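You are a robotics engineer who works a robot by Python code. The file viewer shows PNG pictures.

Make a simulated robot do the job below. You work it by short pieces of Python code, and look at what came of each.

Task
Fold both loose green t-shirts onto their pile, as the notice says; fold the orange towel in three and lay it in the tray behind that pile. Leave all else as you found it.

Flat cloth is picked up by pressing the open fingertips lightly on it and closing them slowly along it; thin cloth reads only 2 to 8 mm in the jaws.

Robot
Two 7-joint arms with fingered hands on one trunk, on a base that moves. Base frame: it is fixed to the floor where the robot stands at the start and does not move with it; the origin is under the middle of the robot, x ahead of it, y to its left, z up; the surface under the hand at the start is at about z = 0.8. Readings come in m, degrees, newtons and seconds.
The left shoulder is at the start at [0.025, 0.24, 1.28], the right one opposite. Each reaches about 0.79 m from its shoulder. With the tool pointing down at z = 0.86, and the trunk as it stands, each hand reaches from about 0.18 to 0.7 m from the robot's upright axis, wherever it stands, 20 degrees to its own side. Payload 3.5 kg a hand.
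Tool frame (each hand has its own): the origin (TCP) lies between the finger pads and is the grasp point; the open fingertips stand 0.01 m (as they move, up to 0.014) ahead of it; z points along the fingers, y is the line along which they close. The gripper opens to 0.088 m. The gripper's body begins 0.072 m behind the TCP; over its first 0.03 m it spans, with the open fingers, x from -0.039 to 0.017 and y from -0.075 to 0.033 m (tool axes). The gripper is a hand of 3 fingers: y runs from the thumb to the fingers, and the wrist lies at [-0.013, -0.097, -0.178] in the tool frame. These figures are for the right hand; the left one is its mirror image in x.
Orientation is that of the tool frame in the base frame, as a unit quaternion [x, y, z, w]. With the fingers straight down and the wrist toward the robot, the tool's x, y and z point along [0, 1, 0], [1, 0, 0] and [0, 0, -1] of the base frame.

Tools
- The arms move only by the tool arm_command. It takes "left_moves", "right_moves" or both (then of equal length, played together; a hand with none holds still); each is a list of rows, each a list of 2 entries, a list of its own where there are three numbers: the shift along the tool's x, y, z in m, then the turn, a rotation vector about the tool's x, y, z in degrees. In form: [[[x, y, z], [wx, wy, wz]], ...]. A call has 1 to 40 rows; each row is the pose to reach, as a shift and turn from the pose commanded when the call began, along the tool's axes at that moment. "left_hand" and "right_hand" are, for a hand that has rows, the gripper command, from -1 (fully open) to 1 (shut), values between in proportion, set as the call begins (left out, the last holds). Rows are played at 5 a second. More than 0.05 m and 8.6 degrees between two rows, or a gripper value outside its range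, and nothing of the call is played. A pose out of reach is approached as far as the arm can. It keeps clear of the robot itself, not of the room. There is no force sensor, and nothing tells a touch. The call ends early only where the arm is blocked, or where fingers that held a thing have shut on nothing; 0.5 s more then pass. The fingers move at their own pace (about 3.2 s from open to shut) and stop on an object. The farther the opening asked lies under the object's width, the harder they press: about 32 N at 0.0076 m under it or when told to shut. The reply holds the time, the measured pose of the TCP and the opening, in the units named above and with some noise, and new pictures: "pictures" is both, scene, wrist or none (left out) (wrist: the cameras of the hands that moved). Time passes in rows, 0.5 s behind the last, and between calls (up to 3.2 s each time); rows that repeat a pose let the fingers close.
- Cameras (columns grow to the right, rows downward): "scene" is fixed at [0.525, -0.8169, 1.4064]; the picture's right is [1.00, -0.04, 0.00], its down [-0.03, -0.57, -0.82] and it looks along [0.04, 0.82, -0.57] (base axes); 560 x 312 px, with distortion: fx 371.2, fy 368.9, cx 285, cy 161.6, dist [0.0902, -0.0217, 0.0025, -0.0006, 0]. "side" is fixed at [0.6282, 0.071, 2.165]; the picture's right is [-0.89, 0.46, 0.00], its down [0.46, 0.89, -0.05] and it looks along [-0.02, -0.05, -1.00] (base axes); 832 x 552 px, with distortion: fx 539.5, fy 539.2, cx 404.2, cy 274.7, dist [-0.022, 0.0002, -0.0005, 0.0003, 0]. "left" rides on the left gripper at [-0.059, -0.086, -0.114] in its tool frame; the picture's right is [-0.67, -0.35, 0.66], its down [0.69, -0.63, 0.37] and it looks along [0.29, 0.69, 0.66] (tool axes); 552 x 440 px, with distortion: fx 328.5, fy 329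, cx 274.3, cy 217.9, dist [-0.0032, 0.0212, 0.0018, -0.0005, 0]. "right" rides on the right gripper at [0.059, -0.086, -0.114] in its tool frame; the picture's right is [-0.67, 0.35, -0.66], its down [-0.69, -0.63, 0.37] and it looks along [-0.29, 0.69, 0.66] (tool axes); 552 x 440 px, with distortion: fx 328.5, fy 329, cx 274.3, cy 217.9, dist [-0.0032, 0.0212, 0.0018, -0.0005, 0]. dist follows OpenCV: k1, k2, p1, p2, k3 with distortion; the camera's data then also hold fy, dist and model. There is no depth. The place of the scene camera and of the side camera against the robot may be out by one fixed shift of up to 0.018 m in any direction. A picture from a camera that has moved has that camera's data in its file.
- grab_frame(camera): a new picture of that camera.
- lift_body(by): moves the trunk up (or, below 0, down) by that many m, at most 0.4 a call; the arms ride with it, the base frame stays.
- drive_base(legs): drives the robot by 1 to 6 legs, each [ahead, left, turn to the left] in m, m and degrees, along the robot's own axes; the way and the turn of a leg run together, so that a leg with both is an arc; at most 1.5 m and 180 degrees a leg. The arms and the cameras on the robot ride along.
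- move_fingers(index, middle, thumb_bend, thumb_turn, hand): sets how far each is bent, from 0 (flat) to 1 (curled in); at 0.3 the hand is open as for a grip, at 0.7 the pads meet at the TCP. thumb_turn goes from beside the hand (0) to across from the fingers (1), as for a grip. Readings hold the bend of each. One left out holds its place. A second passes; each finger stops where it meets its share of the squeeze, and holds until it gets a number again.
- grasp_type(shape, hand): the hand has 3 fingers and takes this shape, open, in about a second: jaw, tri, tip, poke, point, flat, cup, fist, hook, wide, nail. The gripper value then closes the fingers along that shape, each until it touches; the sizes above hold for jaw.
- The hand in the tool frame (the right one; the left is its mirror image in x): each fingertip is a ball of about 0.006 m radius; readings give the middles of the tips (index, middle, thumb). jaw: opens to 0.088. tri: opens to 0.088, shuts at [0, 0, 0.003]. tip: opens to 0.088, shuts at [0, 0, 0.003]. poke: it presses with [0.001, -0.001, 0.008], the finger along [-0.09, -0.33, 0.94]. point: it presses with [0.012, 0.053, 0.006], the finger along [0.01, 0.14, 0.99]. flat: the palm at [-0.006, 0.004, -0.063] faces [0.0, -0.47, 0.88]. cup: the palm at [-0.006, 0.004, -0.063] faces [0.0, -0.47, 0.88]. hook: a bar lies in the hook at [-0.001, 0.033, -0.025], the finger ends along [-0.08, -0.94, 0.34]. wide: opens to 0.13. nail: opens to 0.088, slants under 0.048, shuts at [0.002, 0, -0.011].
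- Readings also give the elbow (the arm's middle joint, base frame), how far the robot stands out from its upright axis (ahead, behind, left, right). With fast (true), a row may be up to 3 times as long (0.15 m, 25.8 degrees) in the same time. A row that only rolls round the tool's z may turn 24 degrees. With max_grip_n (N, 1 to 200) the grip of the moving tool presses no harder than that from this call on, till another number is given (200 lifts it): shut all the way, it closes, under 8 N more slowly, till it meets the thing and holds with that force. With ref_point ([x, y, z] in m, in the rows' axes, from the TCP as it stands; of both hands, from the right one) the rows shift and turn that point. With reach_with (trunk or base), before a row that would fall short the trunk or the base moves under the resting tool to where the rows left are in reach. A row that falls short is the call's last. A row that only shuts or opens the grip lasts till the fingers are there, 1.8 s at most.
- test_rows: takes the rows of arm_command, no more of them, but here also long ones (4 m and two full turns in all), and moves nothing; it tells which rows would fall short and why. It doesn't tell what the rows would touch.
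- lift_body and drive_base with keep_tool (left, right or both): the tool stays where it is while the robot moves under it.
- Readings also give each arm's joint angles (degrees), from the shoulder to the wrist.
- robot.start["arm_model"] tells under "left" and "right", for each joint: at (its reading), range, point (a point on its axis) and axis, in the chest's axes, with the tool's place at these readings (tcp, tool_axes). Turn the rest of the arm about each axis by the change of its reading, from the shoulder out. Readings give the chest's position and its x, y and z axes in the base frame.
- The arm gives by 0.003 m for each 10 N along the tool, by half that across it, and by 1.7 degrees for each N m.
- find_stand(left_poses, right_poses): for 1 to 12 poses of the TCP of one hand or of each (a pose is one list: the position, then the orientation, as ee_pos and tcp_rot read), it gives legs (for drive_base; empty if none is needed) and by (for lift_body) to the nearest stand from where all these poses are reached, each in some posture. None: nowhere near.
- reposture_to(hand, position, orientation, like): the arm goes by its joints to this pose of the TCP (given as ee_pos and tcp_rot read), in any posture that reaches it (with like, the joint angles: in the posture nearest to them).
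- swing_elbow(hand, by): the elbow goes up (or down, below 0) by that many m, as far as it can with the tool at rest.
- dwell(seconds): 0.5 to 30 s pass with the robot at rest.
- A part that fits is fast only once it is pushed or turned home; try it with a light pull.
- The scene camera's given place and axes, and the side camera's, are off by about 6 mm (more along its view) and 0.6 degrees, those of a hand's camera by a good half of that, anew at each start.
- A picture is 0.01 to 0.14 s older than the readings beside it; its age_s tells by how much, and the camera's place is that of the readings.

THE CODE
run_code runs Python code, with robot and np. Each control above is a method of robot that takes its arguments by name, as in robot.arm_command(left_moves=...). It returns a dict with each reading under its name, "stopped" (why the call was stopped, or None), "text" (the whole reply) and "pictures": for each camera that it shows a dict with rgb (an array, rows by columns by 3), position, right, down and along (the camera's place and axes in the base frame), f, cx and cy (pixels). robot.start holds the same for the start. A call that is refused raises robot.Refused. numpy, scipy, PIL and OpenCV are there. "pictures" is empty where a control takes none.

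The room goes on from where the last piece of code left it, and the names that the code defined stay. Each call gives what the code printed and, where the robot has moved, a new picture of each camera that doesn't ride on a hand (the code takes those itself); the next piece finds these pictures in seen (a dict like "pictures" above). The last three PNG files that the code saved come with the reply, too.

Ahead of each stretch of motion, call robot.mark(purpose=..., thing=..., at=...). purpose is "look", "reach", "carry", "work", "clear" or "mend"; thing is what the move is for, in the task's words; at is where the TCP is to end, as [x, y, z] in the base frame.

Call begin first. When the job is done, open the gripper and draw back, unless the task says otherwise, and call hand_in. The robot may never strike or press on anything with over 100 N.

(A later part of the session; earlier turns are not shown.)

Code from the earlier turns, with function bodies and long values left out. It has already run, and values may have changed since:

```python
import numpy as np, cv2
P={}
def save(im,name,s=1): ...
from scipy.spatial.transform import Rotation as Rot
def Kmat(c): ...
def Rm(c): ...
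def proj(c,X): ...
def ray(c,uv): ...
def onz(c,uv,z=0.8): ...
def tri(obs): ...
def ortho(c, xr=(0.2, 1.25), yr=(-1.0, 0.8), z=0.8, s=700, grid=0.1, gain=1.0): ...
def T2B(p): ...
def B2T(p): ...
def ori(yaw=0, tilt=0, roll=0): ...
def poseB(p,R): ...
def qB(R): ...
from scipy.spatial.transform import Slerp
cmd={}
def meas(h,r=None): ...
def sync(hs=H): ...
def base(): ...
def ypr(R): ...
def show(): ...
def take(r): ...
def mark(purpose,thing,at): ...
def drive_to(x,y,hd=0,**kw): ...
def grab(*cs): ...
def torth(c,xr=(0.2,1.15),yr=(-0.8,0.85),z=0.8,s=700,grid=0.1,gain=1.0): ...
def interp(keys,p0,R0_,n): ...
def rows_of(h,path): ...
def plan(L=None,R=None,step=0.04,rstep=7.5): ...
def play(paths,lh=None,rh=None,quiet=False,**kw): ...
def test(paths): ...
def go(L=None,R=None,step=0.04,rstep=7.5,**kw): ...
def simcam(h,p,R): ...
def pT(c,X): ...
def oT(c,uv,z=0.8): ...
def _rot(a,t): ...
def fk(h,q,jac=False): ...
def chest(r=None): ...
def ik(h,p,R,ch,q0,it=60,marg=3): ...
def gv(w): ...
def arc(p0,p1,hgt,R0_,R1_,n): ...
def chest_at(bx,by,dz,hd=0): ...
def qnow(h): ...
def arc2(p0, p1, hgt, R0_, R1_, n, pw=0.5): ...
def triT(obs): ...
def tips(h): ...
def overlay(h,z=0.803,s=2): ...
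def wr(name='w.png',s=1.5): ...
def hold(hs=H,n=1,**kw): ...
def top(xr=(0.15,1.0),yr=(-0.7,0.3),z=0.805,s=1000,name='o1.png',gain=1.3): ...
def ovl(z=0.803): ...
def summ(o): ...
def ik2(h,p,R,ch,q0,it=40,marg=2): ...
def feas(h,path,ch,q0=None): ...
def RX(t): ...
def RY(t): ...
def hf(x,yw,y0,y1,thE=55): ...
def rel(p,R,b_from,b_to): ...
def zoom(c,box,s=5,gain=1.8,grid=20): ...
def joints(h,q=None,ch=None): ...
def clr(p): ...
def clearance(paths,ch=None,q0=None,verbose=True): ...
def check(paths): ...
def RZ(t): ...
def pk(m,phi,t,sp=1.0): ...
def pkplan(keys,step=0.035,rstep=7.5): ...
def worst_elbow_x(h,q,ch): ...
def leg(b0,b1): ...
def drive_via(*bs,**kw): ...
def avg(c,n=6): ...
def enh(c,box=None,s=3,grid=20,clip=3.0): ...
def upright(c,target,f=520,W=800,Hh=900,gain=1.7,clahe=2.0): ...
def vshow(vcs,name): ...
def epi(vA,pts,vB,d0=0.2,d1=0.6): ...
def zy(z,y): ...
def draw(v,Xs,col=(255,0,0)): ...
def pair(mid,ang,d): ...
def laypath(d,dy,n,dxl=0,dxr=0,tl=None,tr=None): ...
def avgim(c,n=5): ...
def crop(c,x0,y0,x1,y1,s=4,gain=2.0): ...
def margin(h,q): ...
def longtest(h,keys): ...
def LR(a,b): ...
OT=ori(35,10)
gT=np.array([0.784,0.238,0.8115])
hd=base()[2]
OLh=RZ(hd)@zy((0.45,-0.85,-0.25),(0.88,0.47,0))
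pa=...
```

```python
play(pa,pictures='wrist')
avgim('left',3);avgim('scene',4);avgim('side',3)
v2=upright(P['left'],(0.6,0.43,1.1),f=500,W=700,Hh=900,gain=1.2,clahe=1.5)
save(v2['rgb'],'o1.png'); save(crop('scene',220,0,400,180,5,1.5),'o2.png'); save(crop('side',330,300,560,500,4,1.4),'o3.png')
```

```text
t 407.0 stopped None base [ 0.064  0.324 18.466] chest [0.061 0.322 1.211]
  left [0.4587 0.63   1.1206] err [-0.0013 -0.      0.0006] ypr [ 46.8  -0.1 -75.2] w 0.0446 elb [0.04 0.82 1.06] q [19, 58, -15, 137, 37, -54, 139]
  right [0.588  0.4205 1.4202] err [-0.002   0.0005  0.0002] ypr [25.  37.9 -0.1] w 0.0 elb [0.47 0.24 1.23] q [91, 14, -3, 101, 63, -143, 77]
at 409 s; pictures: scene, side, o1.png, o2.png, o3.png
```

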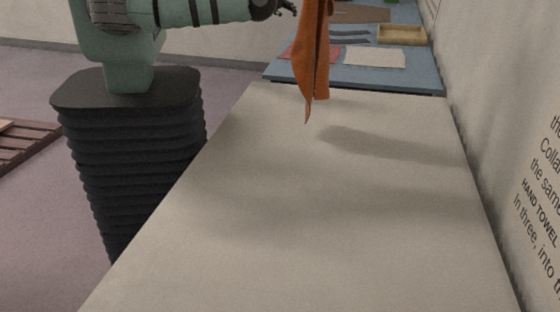

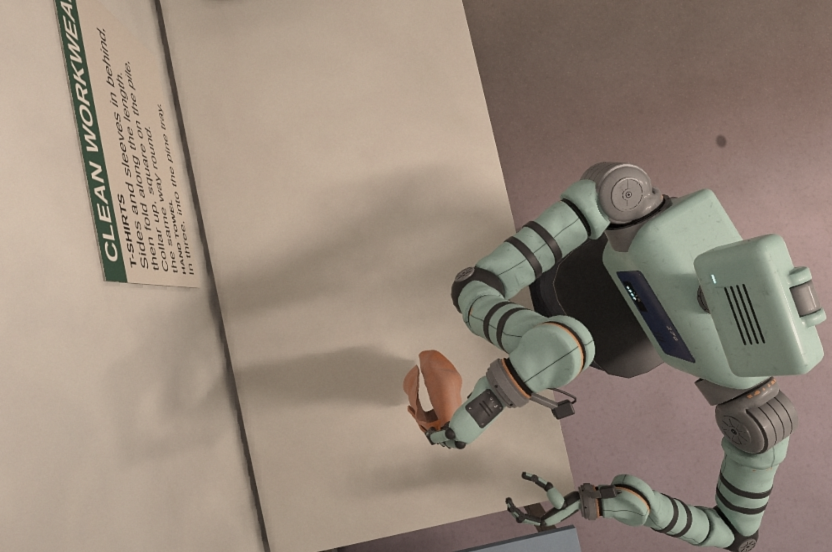

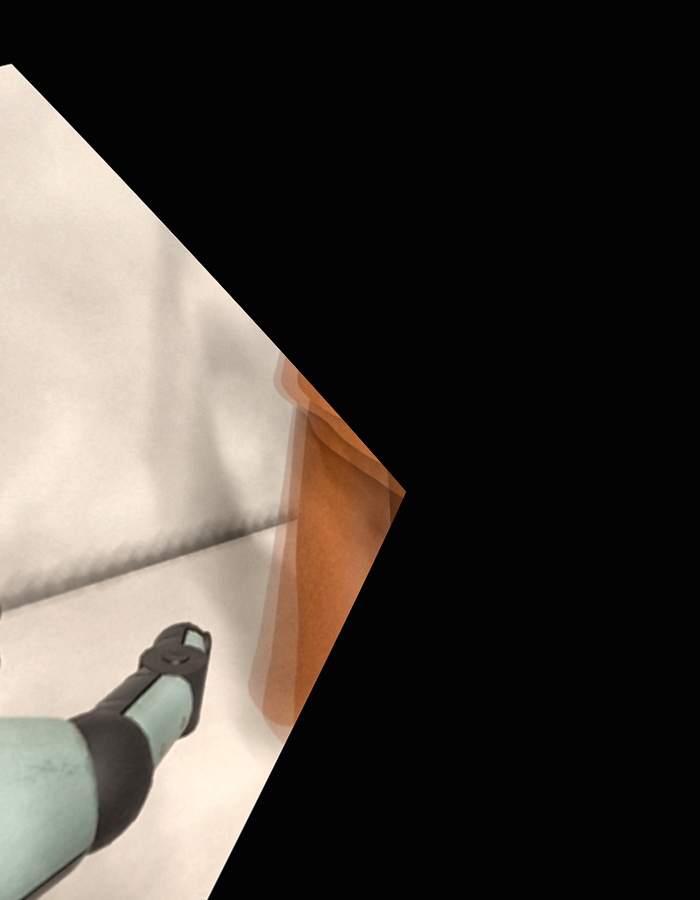

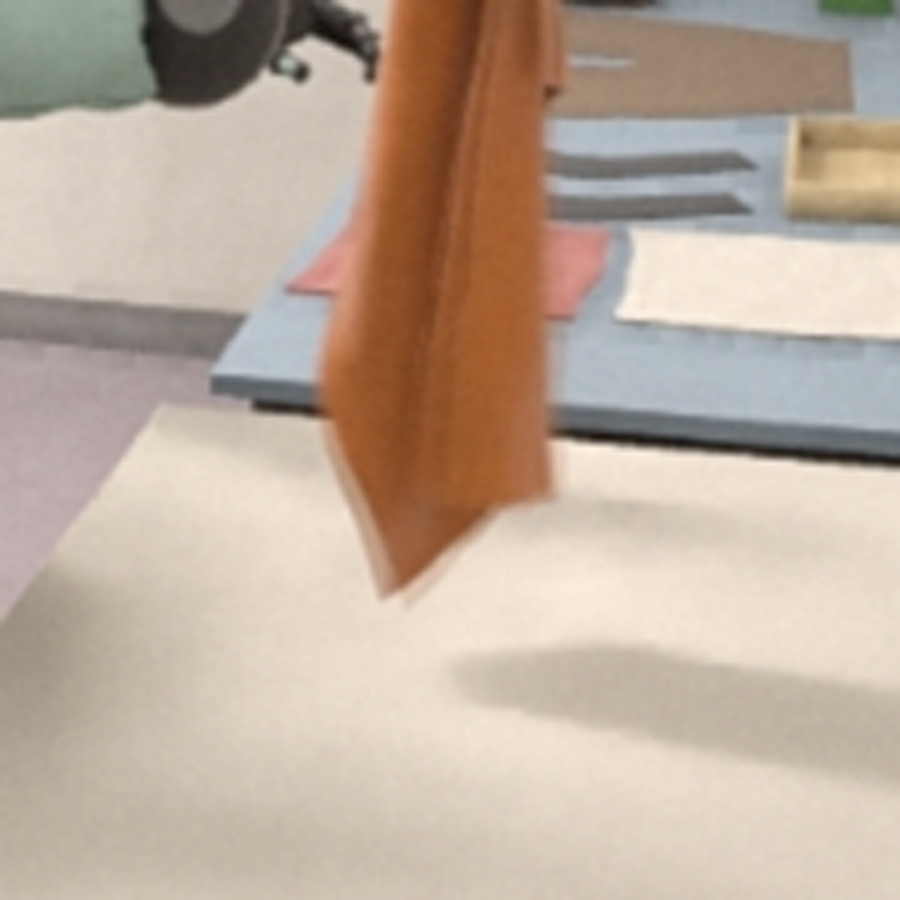

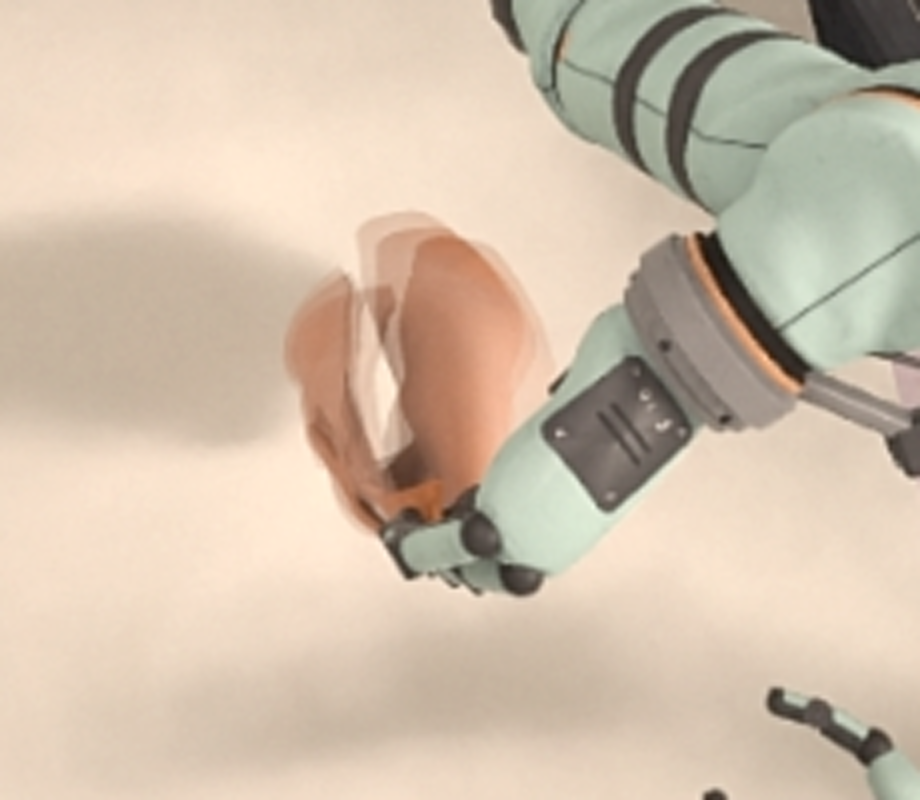

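```python
grab('scene','side','left','right')
save(np.hstack([zoom(P['scene'],(270,0,370,130),7,1.6,10)]),'o1.png'); save(zoom(P['side'],(390,335,480,455),8,1.4,10),'o2.png'); wr()
```

```text
at 413 s; pictures: o1.png, o2.png, w.png
```

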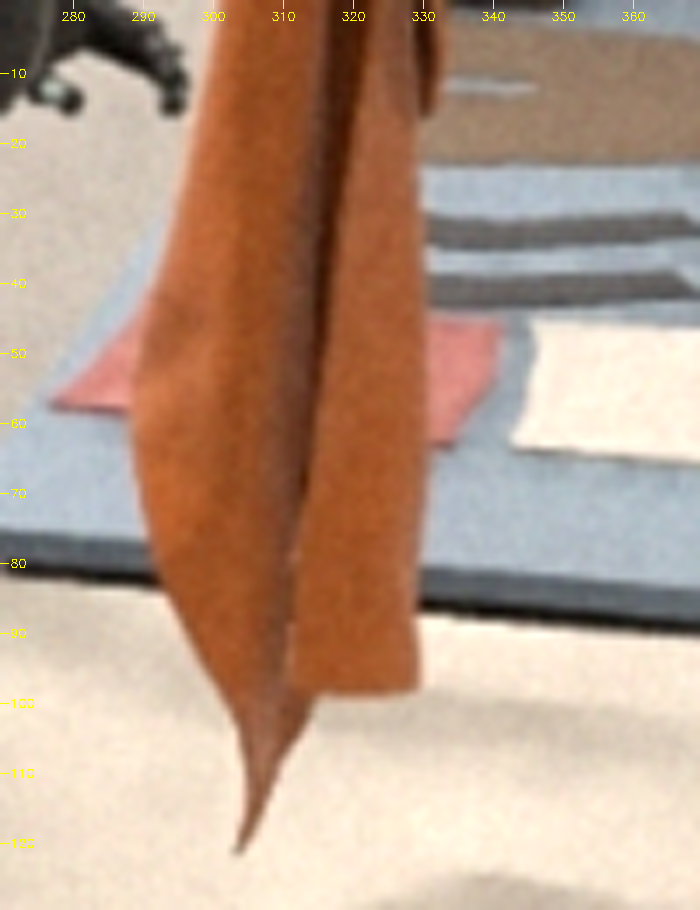

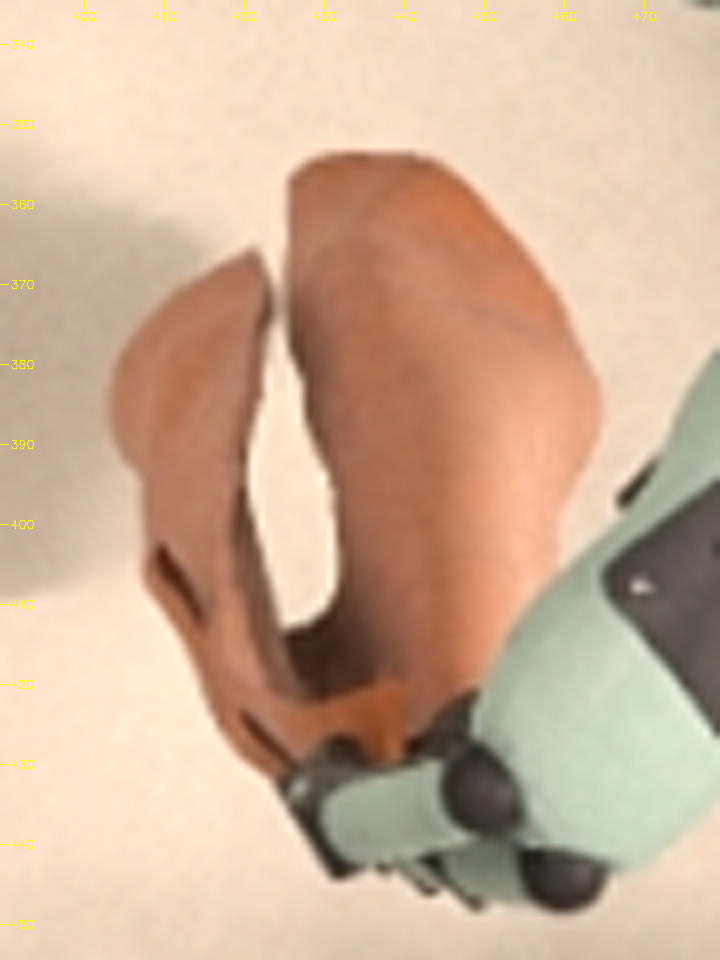

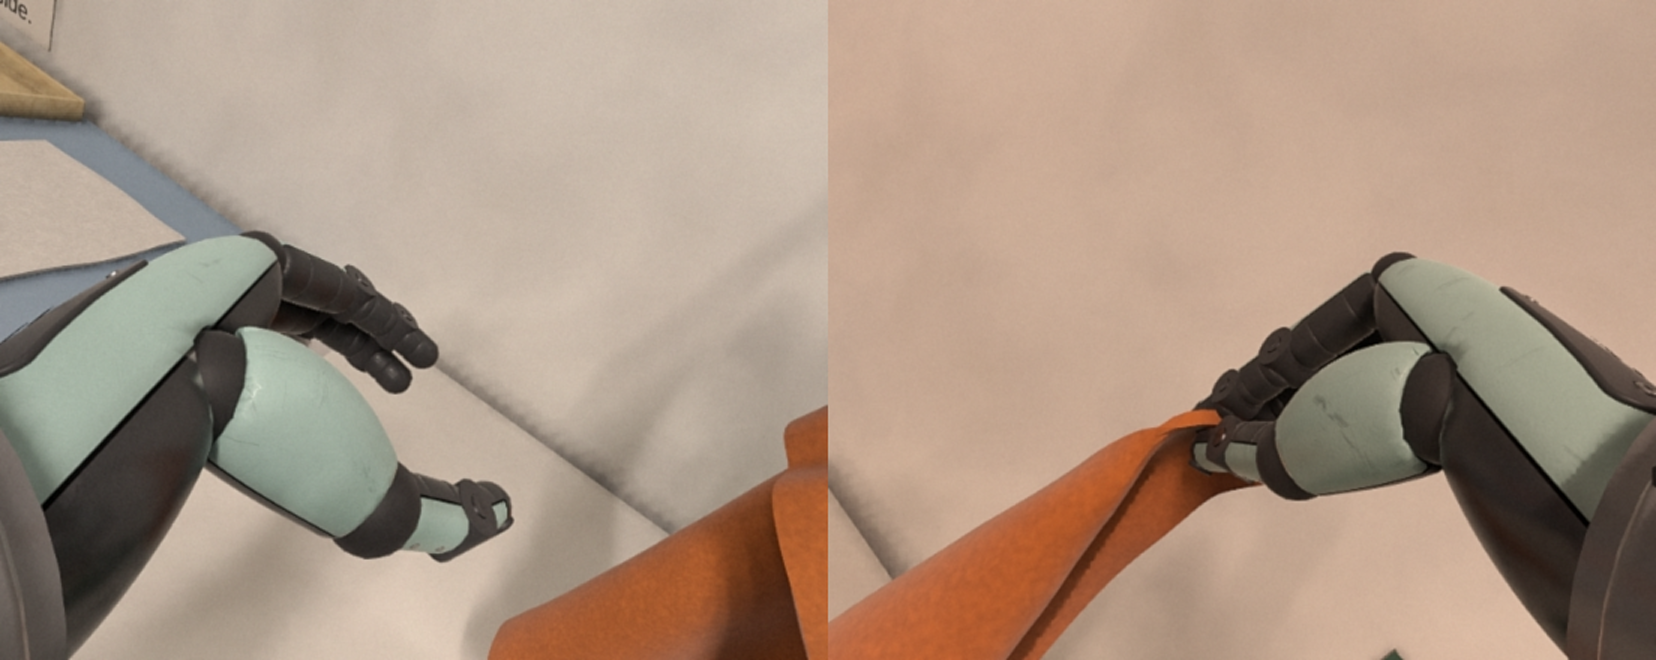

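```python
print(triT([(P['scene'],(331,16)),(P['side'],(409,404))]), triT([(P['scene'],(311,98)),(P['side'],(421,366))]))
ORr=zy((0.64,-0.6,-0.42),(0.69,0.72,0))
OL2=zy((0.45,-0.88,-0.05),(0.89,0.46,0))
pa=plan(R=[((0.585,0.43,1.405),ORr)],L=[((0.47,0.63,1.13),OL2)],rstep=7)
print(len(pa['left']))
check(pa) and play(pa)
robot.dwell(seconds=1.5)
grab('scene','side','left','right')
save(np.hstack([zoom(P['scene'],(260,0,370,140),7,1.6,10)]),'o1.png'); save(zoom(P['side'],(380,335,490,465),7,1.4,10),'o2.png'); wr()
```

```text
(array([0.6149, 0.416 , 1.1556]), [array([ 1.5, -0. ]), array([ 2.1, -0.8])]) (array([0.5763, 0.3794, 0.9265]), [array([1.6, 0. ]), array([ 2. , -0.8])])
10
 clear left {'elbow': 0.31, 'fore': 0.282, 'wrist': 0.274, 'cam': 0.369} ikerr 0.0
 clear right {'elbow': 0.396, 'fore': 0.463, 'wrist': 0.598, 'cam': 0.575} ikerr 0.0
t 418.3 stopped None base [ 0.064  0.324 18.466] chest [0.06  0.322 1.212]
  left [0.4686 0.6297 1.1304] err [-0.0014 -0.0003  0.0004] ypr [ 30.2  -0.2 -87.1] w 0.0446 elb [0.03 0.85 1.13] q [26, 72, -28, 122, 47, -6, 118]
  right [0.5832 0.4297 1.4054] err [-0.0018 -0.0003  0.0004] ypr [ 46.    0.4 -64.5] w 0.0 elb [0.45 0.22 1.34] q [111, 25, -44, 82, 98, -165, 66]
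at 421 s; pictures: scene, side, o1.png, o2.png, w.png
```

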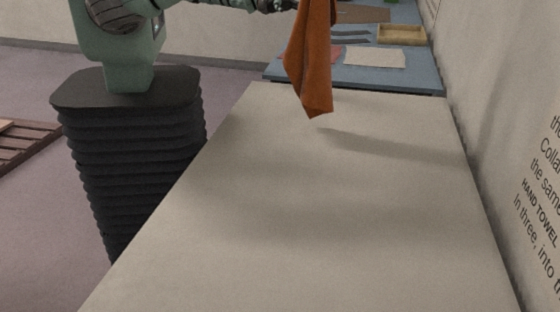

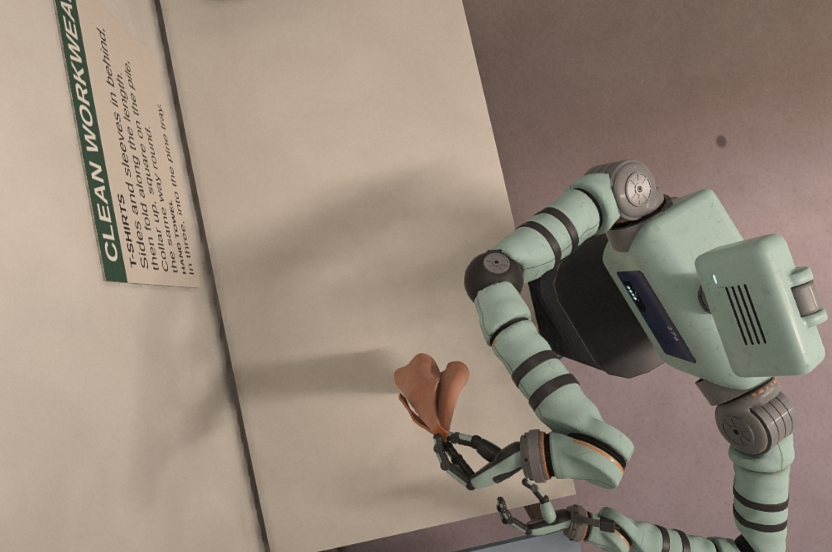

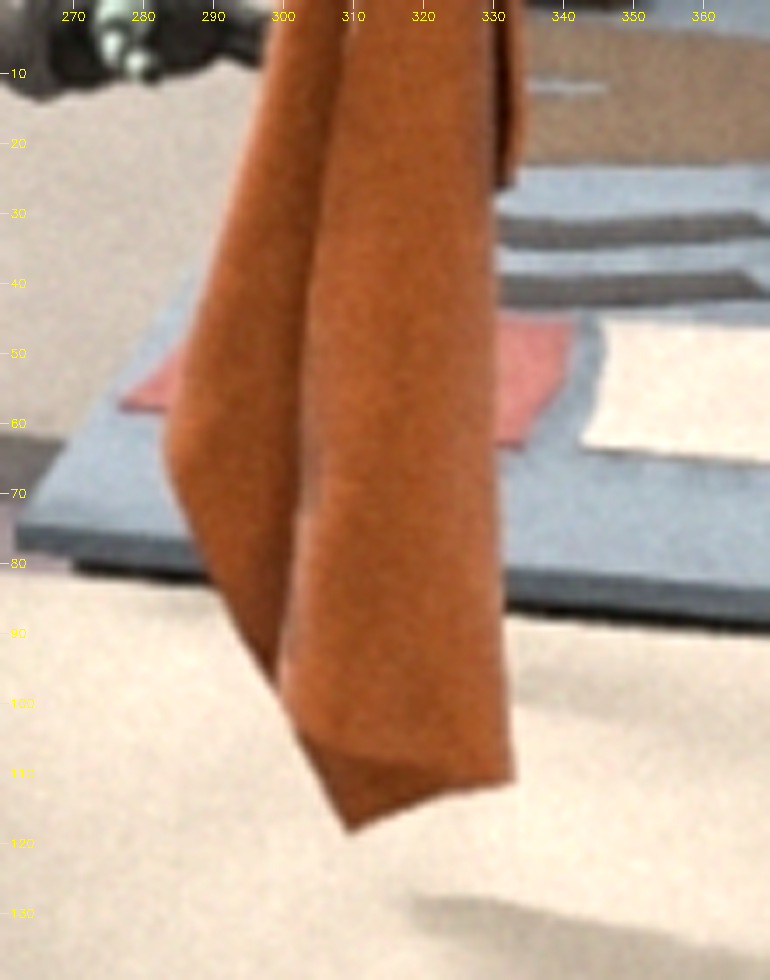

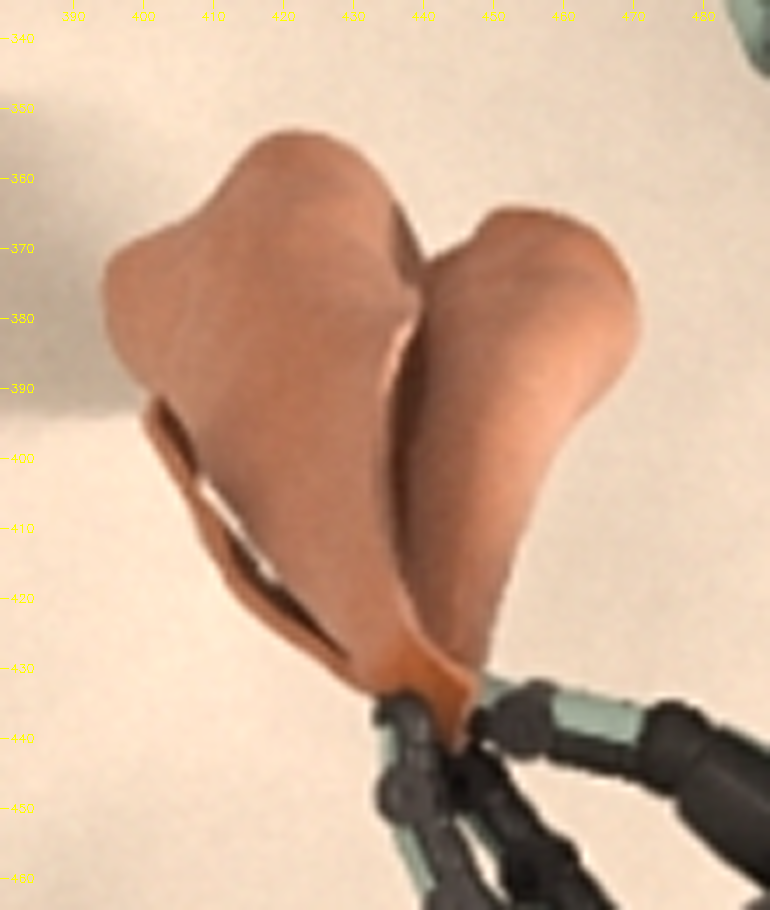

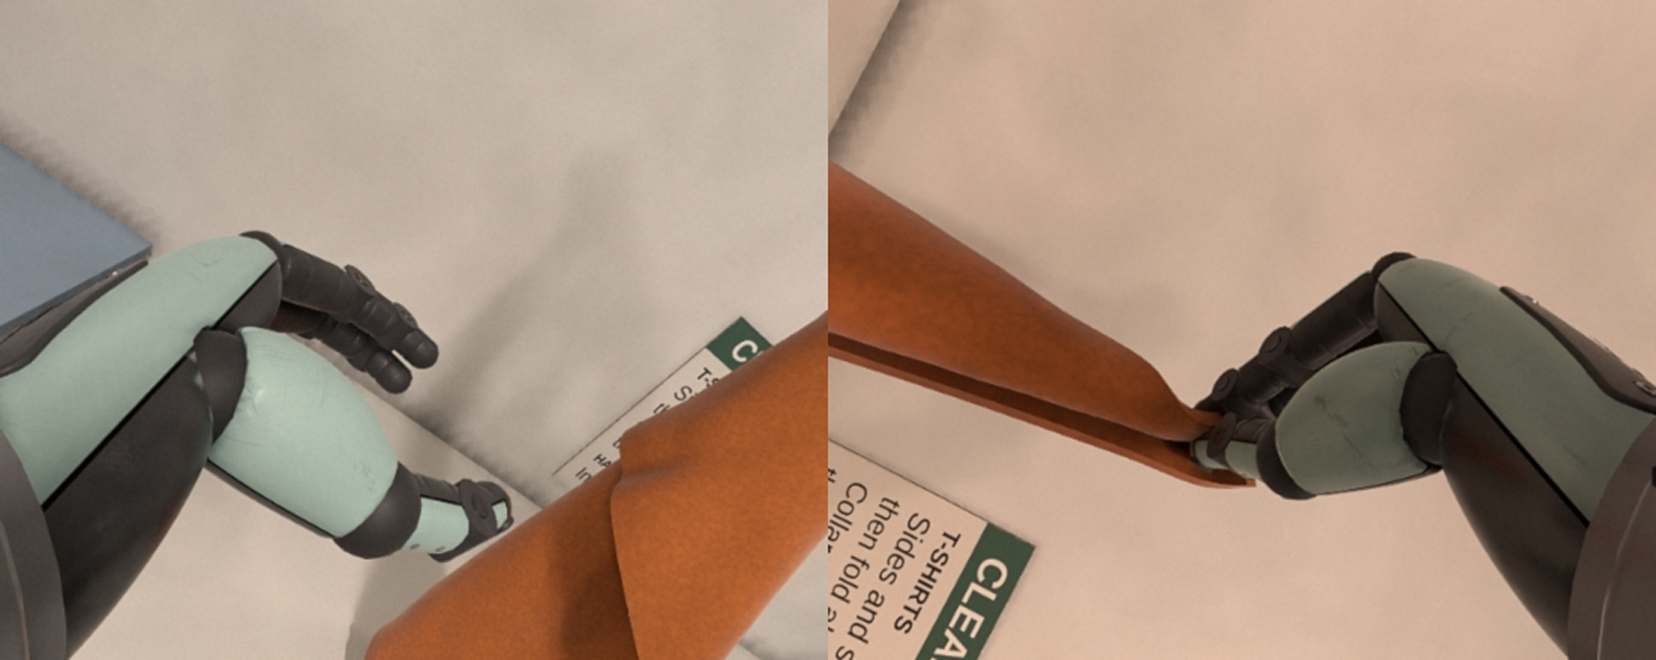

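```python
for ang in(120,140,160):
  for p in[(0.55,0.42,1.405),(0.50,0.42,1.405)]:
    pa=plan(R=[((np.array(cmd['right'][0])+p)/2,RZ(ang/2)@ORr),(p,RZ(ang)@ORr)],rstep=8.3)
    o=feas('right',pa['right'],chest(),q0=qnow('right'))
    t=robot.test_rows(right_moves=rows_of('right',pa['right']))['text']
    print(ang,p,o[-1][1].round(),t[:t.find('fingertips')][:260])
```

```text
120 (0.55, 0.42, 1.405) [  89.   30.    1.   71.  150. -125.  -56.] every row is in reach
right 
120 (0.5, 0.42, 1.405) [  86.   30.    1.   85.  148. -119.  -49.] every row is in reach
right 
140 (0.55, 0.42, 1.405) [  95.   20.   15.   51.  162. -153.  -50.] right hand would fall short: row 18 (row 18: joint 5 at its end (1 is at the shoulder); short by 0.003 m and 9.0 degrees; another posture of the arm reaches the last pose; with reach_with the robot looks for a place from which the rows are in reach)
right 
140 (0.5, 0.42, 1.405) [  89.   19.   11.   69.  162. -143.  -46.] right hand would fall short: row 18 (row 18: joint 5 at its end (1 is at the shoulder); short by 0.005 m and 7.0 degrees; another posture of the arm reaches the last pose; with reach_with the robot looks for a place from which the rows are in reach)
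right 
160 (0.55, 0.42, 1.405) [ 117.   22.   15.    4.  162. -162.  -72.] right hand would fall short: row 17, 18, 19, 20 (row 17: joint 5 at its end (1 is at the shoulder); short by 0.002 m and 6.0 degrees; no clear posture reaches the last pose from here; it does with the base 0.1 m ahead and 0.0 to the left; it does with the tool
160 (0.5, 0.42, 1.405) [  90.   13.   16.   56.  162. -150.  -53.] right hand would fall short: row 17, 18, 19, 20 (row 17: joint 5 at its end (1 is at the shoulder); short by 0.003 m and 3.0 degrees; another posture of the arm reaches the last pose; with reach_with the robot looks for a place from which the rows are in reach
at 424 s; pictures: scene, side
```

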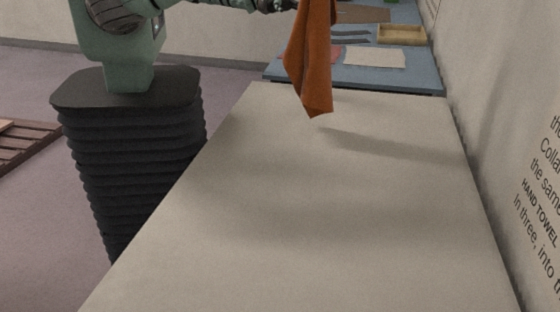

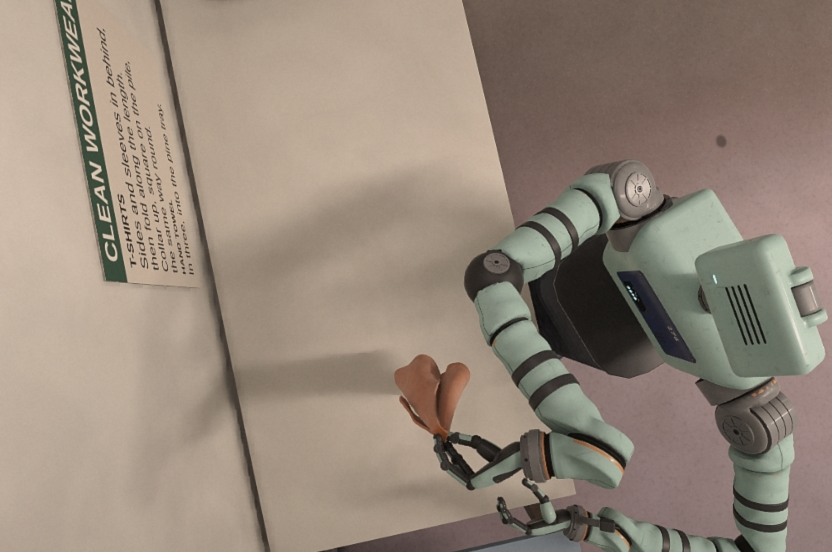

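```python
def OLz(az,dz=-0.05): 
    a=np.radians(az); return zy((np.cos(a),np.sin(a),dz),(-np.sin(a),np.cos(a),0))
ang=127;p=np.array((0.54,0.40,1.40))
pa=plan(R=[((np.array(cmd['right'][0])+p)/2,RZ(ang/2)@ORr),(p,RZ(ang)@ORr)],L=[((0.475,0.605,1.13),OLz(-76)),((0.48,0.575,1.13),OLz(-88))],rstep=7.5)
check(pa) and play(pa)
robot.dwell(seconds=1.0)
grab('scene','side','left')
v2=upright(P['left'],(0.54,0.43,1.13),f=600,W=800,Hh=900,gain=1.3,clahe=1.5)
save(v2['rgb'],'o1.png'); save(zoom(P['side'],(400,320,520,450),7,1.4,10),'o2.png'); save(np.hstack([zoom(P['scene'],(250,0,360,140),7,1.6,10)]),'o3.png')
```

```text
clear left {'elbow': 0.37, 'fore': 0.286, 'wrist': 0.274, 'cam': 0.369} ikerr 0.0
 clear right {'elbow': 0.376, 'fore': 0.442, 'wrist': 0.403, 'cam': 0.439} ikerr 0.0
t 428.4 stopped None base [ 0.064  0.324 18.466] chest [0.062 0.322 1.21 ]
  left [0.4793 0.5745 1.1297] err [-0.0007 -0.0005 -0.0003] ypr [  2.   0. -87.] w 0.0446 elb [0.12 0.86 1.22] q [68, 76, -77, 108, 22, 31, 132]
  right [0.5386 0.3998 1.3995] err [-0.0014 -0.0002 -0.0005] ypr [173.4   0.1 -64.6] w 0.0 elb [0.49 0.14 1.24] q [88, 32, 0, 71, 162, -130, -55]
at 430 s; pictures: scene, side, o1.png, o2.png, o3.png
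```

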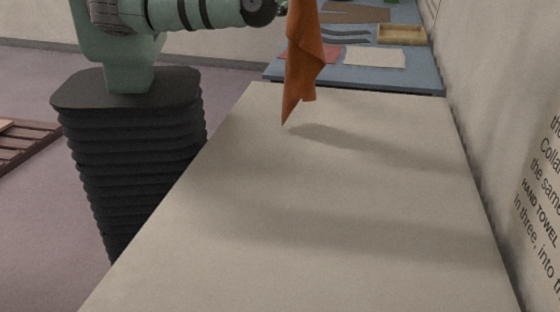

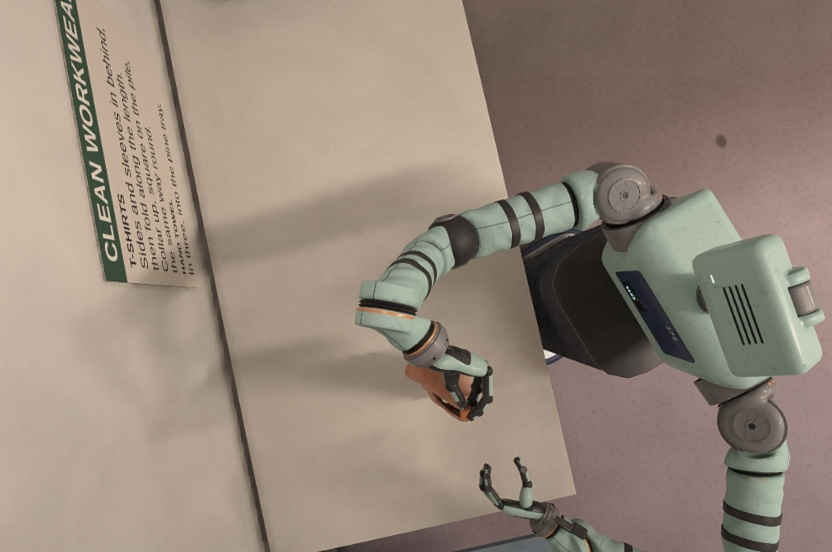

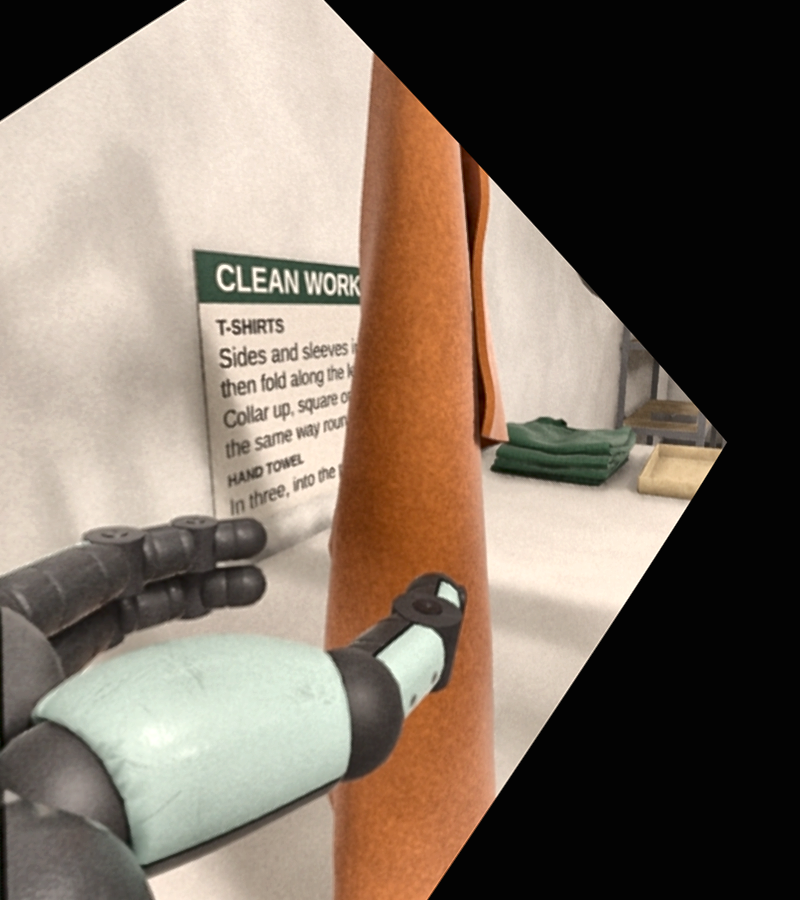

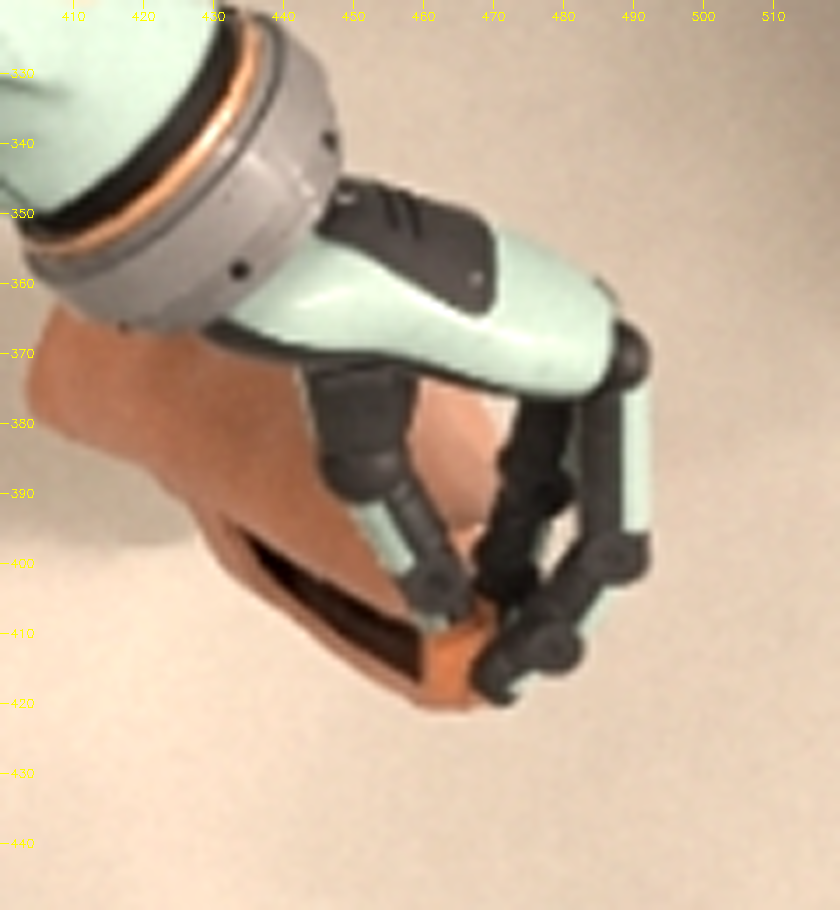

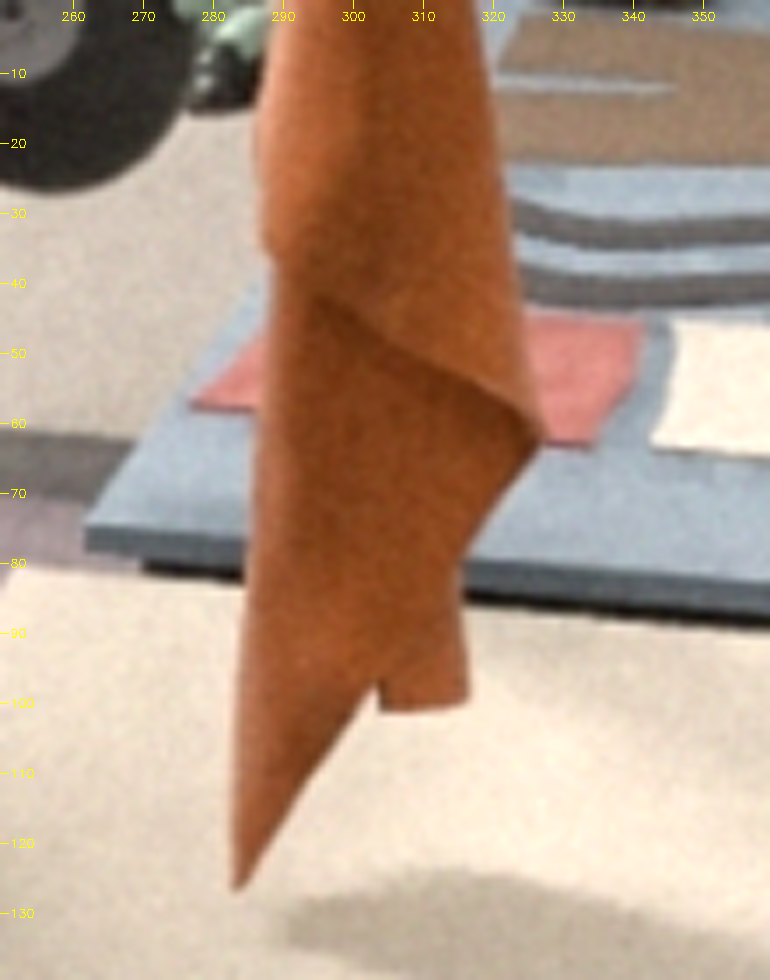

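```python
ims=[]
for i in range(4):
    grab('left'); v=upright(P['left'],(0.50,0.42,1.135),f=1400,W=400,Hh=700,gain=1.4,clahe=1.5); ims.append(v['rgb'])
save(np.hstack(ims),'o1.png'); VL=v
grab('scene'); save(zoom(P['scene'],(270,0,340,70),12,1.8,10),'o2.png')
print(B2T(P['left']['position']))
```

```text
[0.3895 0.6821 1.1943]
at 431 s; pictures: o1.png, o2.png
```

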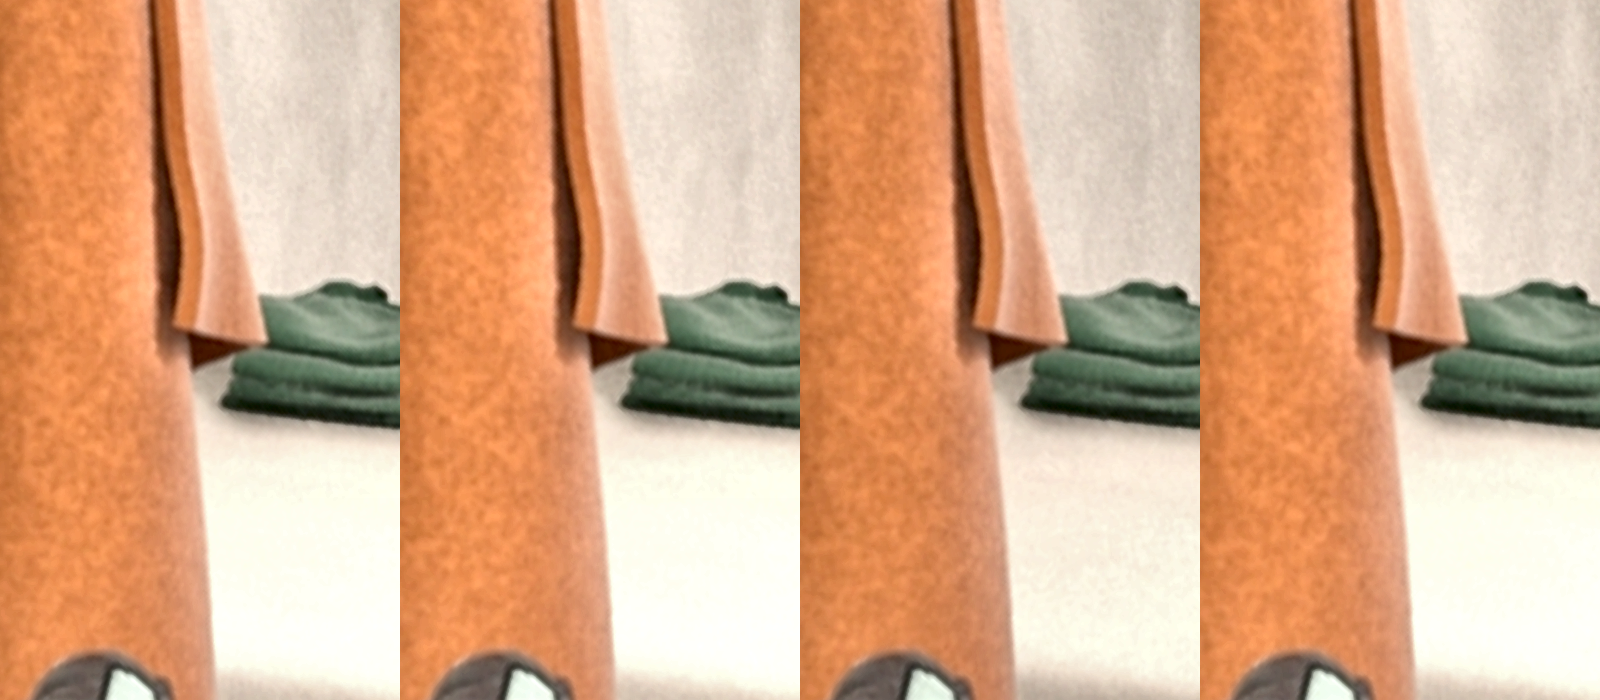

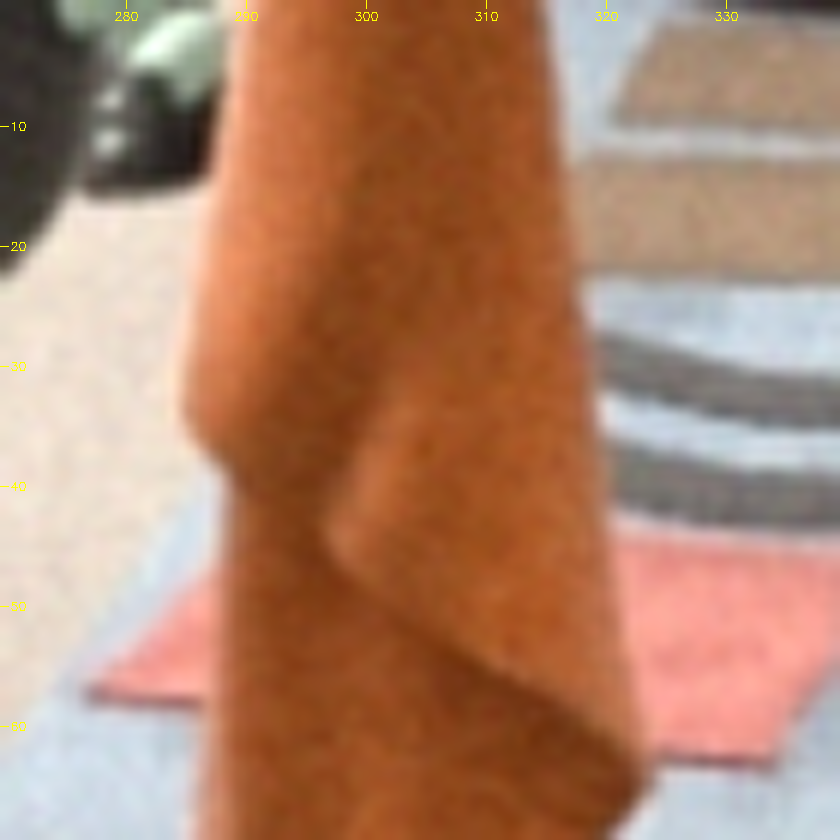

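```python
print('flare',triT([(VL,(265,342)),(P['scene'],(284.8,33.5))]))
for z in(1.13,1.135,1.14,1.145): print(z,oT(VL,(188,325),z).round(3))
c0=B2T(VL['position'])
def az(vc,uv):
    X=B2T(vc['position']+vc['along']+(uv[0]-vc['cx'])/vc['f']*vc['right']+(uv[1]-vc['cy'])/vc['f']*vc['down']); d=X-B2T(vc['position']); return d/np.linalg.norm(d)
for n,uv in[('C2',(188,325)),('edge+25',(190,200)),('wingR',(152,200))]:
    d=az(VL,uv); print(n,[ (c0+d*s).round(3) for s in(0.27,0.29,0.31)])
d=az(v2,(345,430)); print('wingL',[ (c0+d*s).round(3) for s in(0.27,0.29,0.31)])
print('prev C2',triT([(P['scene'],(332,26)),(P['side'],(401,393))]))
X=triT([(P['scene'],(332,26)),(P['side'],(401,393))])[0]; print('rotated',RZ(127)@(X-[0.5832,0.4297,1.4054])+[0.5386,0.3998,1.3995])
```

```text
flare (array([0.5029, 0.3533, 1.122 ]), [array([26.6,  7.8]), array([ 2.5, -0.8])])
1.13 [0.524 0.371 1.13 ]
1.135 [0.513 0.395 1.135]
1.14 [0.503 0.42  1.14 ]
1.145 [0.492 0.444 1.145]
C2 [array([0.495, 0.439, 1.144]), array([0.502, 0.421, 1.14 ]), array([0.51 , 0.403, 1.136])]
edge+25 [array([0.496, 0.435, 1.168]), array([0.504, 0.417, 1.166]), array([0.511, 0.399, 1.164])]
wingR [array([0.502, 0.438, 1.168]), array([0.511, 0.42 , 1.166]), array([0.519, 0.402, 1.164])]
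wingL [array([0.546, 0.468, 1.146]), array([0.558, 0.452, 1.142]), array([0.569, 0.436, 1.138])]
prev C2 (array([0.6238, 0.396 , 1.1352]), [array([ 2.4, -0.1]), array([ 3.2, -1.1])])
rotated [0.5411 0.4525 1.1293]
at 431 s; pictures: none, as the robot has not moved
```

```python
OL3=OLz(-47,0.0)
mark('reach','orange towel',(0.51,0.372,1.157))
pa=plan(L=[((0.462,0.50,1.148),OLz(-62,-0.02)),((0.468,0.435,1.157),OL3)],step=0.03)
check(pa) and play(pa,lh=gv(0.038))
grab('left','scene')
VL2=upright(P['left'],(0.51,0.40,1.14),f=900,W=900,Hh=800,gain=1.4,clahe=1.5); save(VL2['rgb'],'o1.png'); print(tips('left').round(3))
```

```text
clear left {'elbow': 0.15, 'fore': 0.171, 'wrist': 0.277, 'cam': 0.373} ikerr 0.0
t 433.2 stopped None base [ 0.064  0.324 18.466] chest [0.062 0.321 1.21 ]
  left [0.4673 0.4348 1.1574] err [-0.0007 -0.0002  0.0004] ypr [-132.5    0.   -89.6] w 0.0381 elb [0.14 0.64 0.94] q [25, 14, -36, 139, 8, -73, 139]
  right [0.5391 0.3984 1.3991] err [-0.0009 -0.0016 -0.0009] ypr [173.6   0.  -64.7] w 0.0 elb [0.49 0.14 1.24] q [88, 32, 0, 70, 162, -130, -55]
[[0.488 0.45  1.162]
 [0.488 0.449 1.149]
 [0.449 0.415 1.157]]
at 433 s; pictures: scene, side, o1.png
```

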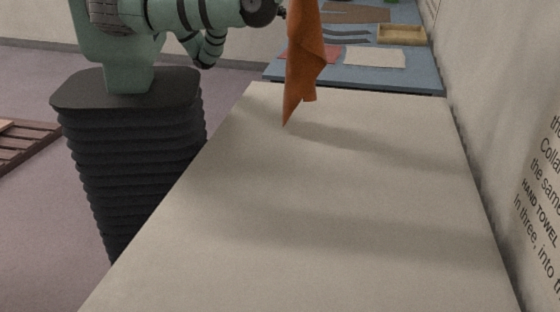

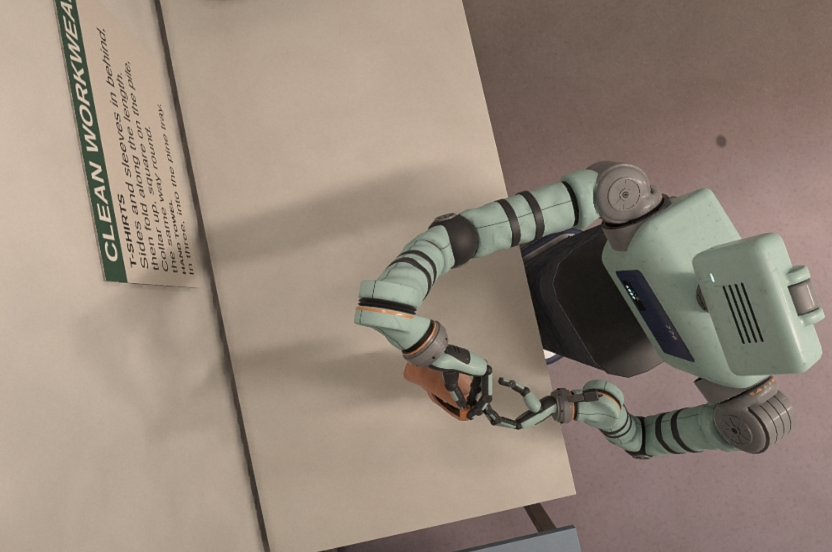

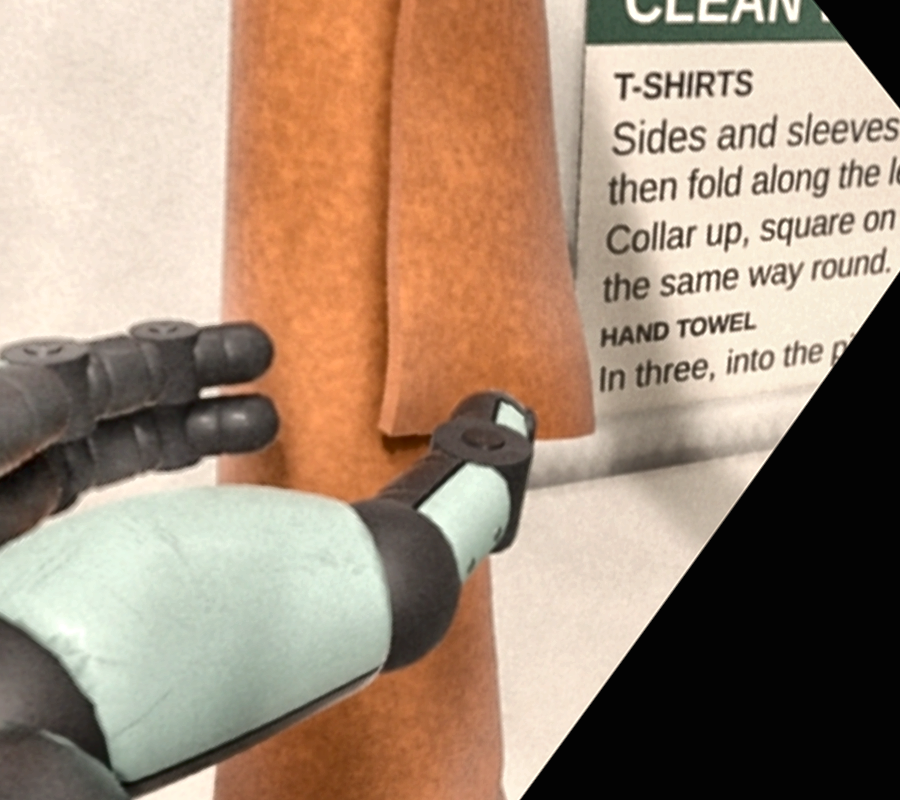

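```python
print('C2',triT([(VL,(188,326)),(VL2,(385,433))]))
print('edge',triT([(VL,(190,220)),(VL2,(393,330))]))
c2=B2T(VL2['position']); print(c2)
for n,uv in[('wingL',(222,380)),('wingR',(490,570)),('flapR',(595,435))]:
    d=az(VL2,uv); print(n,[ (c2+d*s).round(3) for s in(0.2,0.22,0.24)])
print('flare',triT([(VL,(265,342)),(VL2,(545,439))]),triT([(VL,(265,342)),(VL2,(580,437))]))
```

```text
C2 (array([0.5034, 0.4173, 1.1382]), [array([2.2, 5.5]), array([-0.6, -5.7])])
edge (array([0.5043, 0.4146, 1.1606]), [array([1. , 3.4]), array([-0.4, -3.5])])
[0.3269 0.4601 1.2155]
wingL [array([0.515, 0.45 , 1.149]), array([0.534, 0.449, 1.142]), array([0.553, 0.448, 1.135])]
wingR [array([0.485, 0.399, 1.109]), array([0.501, 0.393, 1.099]), array([0.517, 0.387, 1.088])]
flapR [array([0.489, 0.373, 1.136]), array([0.505, 0.365, 1.128]), array([0.521, 0.356, 1.121])]
flare (array([0.5009, 0.3797, 1.1301]), [array([-1.7, -4.2]), array([0.4, 4.5])]) (array([0.5048, 0.3688, 1.1276]), [array([-1.4, -3.4]), array([0.4, 3.7])])
at 433 s; pictures: none, as the robot has not moved
```

```python
yv=OL3[:,1]
def tcp_from_tip(t): return np.array(t)-0.025*yv-0.0025*OL3[:,2]
pa=plan(L=[(tcp_from_tip((0.512,0.438,1.16)),OL3),(tcp_from_tip((0.523,0.425,1.16)),OL3),(tcp_from_tip((0.528,0.403,1.16)),OL3)],step=[0.014,0.009,0.008])
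check(pa) and play(pa)
grab('left','side')
VL3=upright(P['left'],cmd['left'][0],f=900,W=900,Hh=800,gain=1.4,clahe=1.5); save(VL3['rgb'],'o1.png'); print(tips('left').round(3))
```

```text
clear left {'elbow': 0.133, 'fore': 0.163, 'wrist': 0.294, 'cam': 0.392} ikerr 0.0
t 435.1 stopped None base [ 0.064  0.324 18.466] chest [0.062 0.32  1.211]
  left [0.5077 0.3872 1.1604] err [-0.0003 -0.0006  0.0004] ypr [-132.5    0.   -89.6] w 0.0381 elb [0.18 0.61 0.95] q [32, 6, -40, 128, 2, -72, 141]
  right [0.5393 0.3983 1.3991] err [-0.0007 -0.0017 -0.0009] ypr [173.6   0.  -64.7] w 0.0 elb [0.49 0.14 1.24] q [88, 32, 0, 71, 162, -130, -55]
[[0.528 0.402 1.165]
 [0.528 0.402 1.152]
 [0.489 0.367 1.16 ]]
at 436 s; pictures: scene, side, o1.png
```

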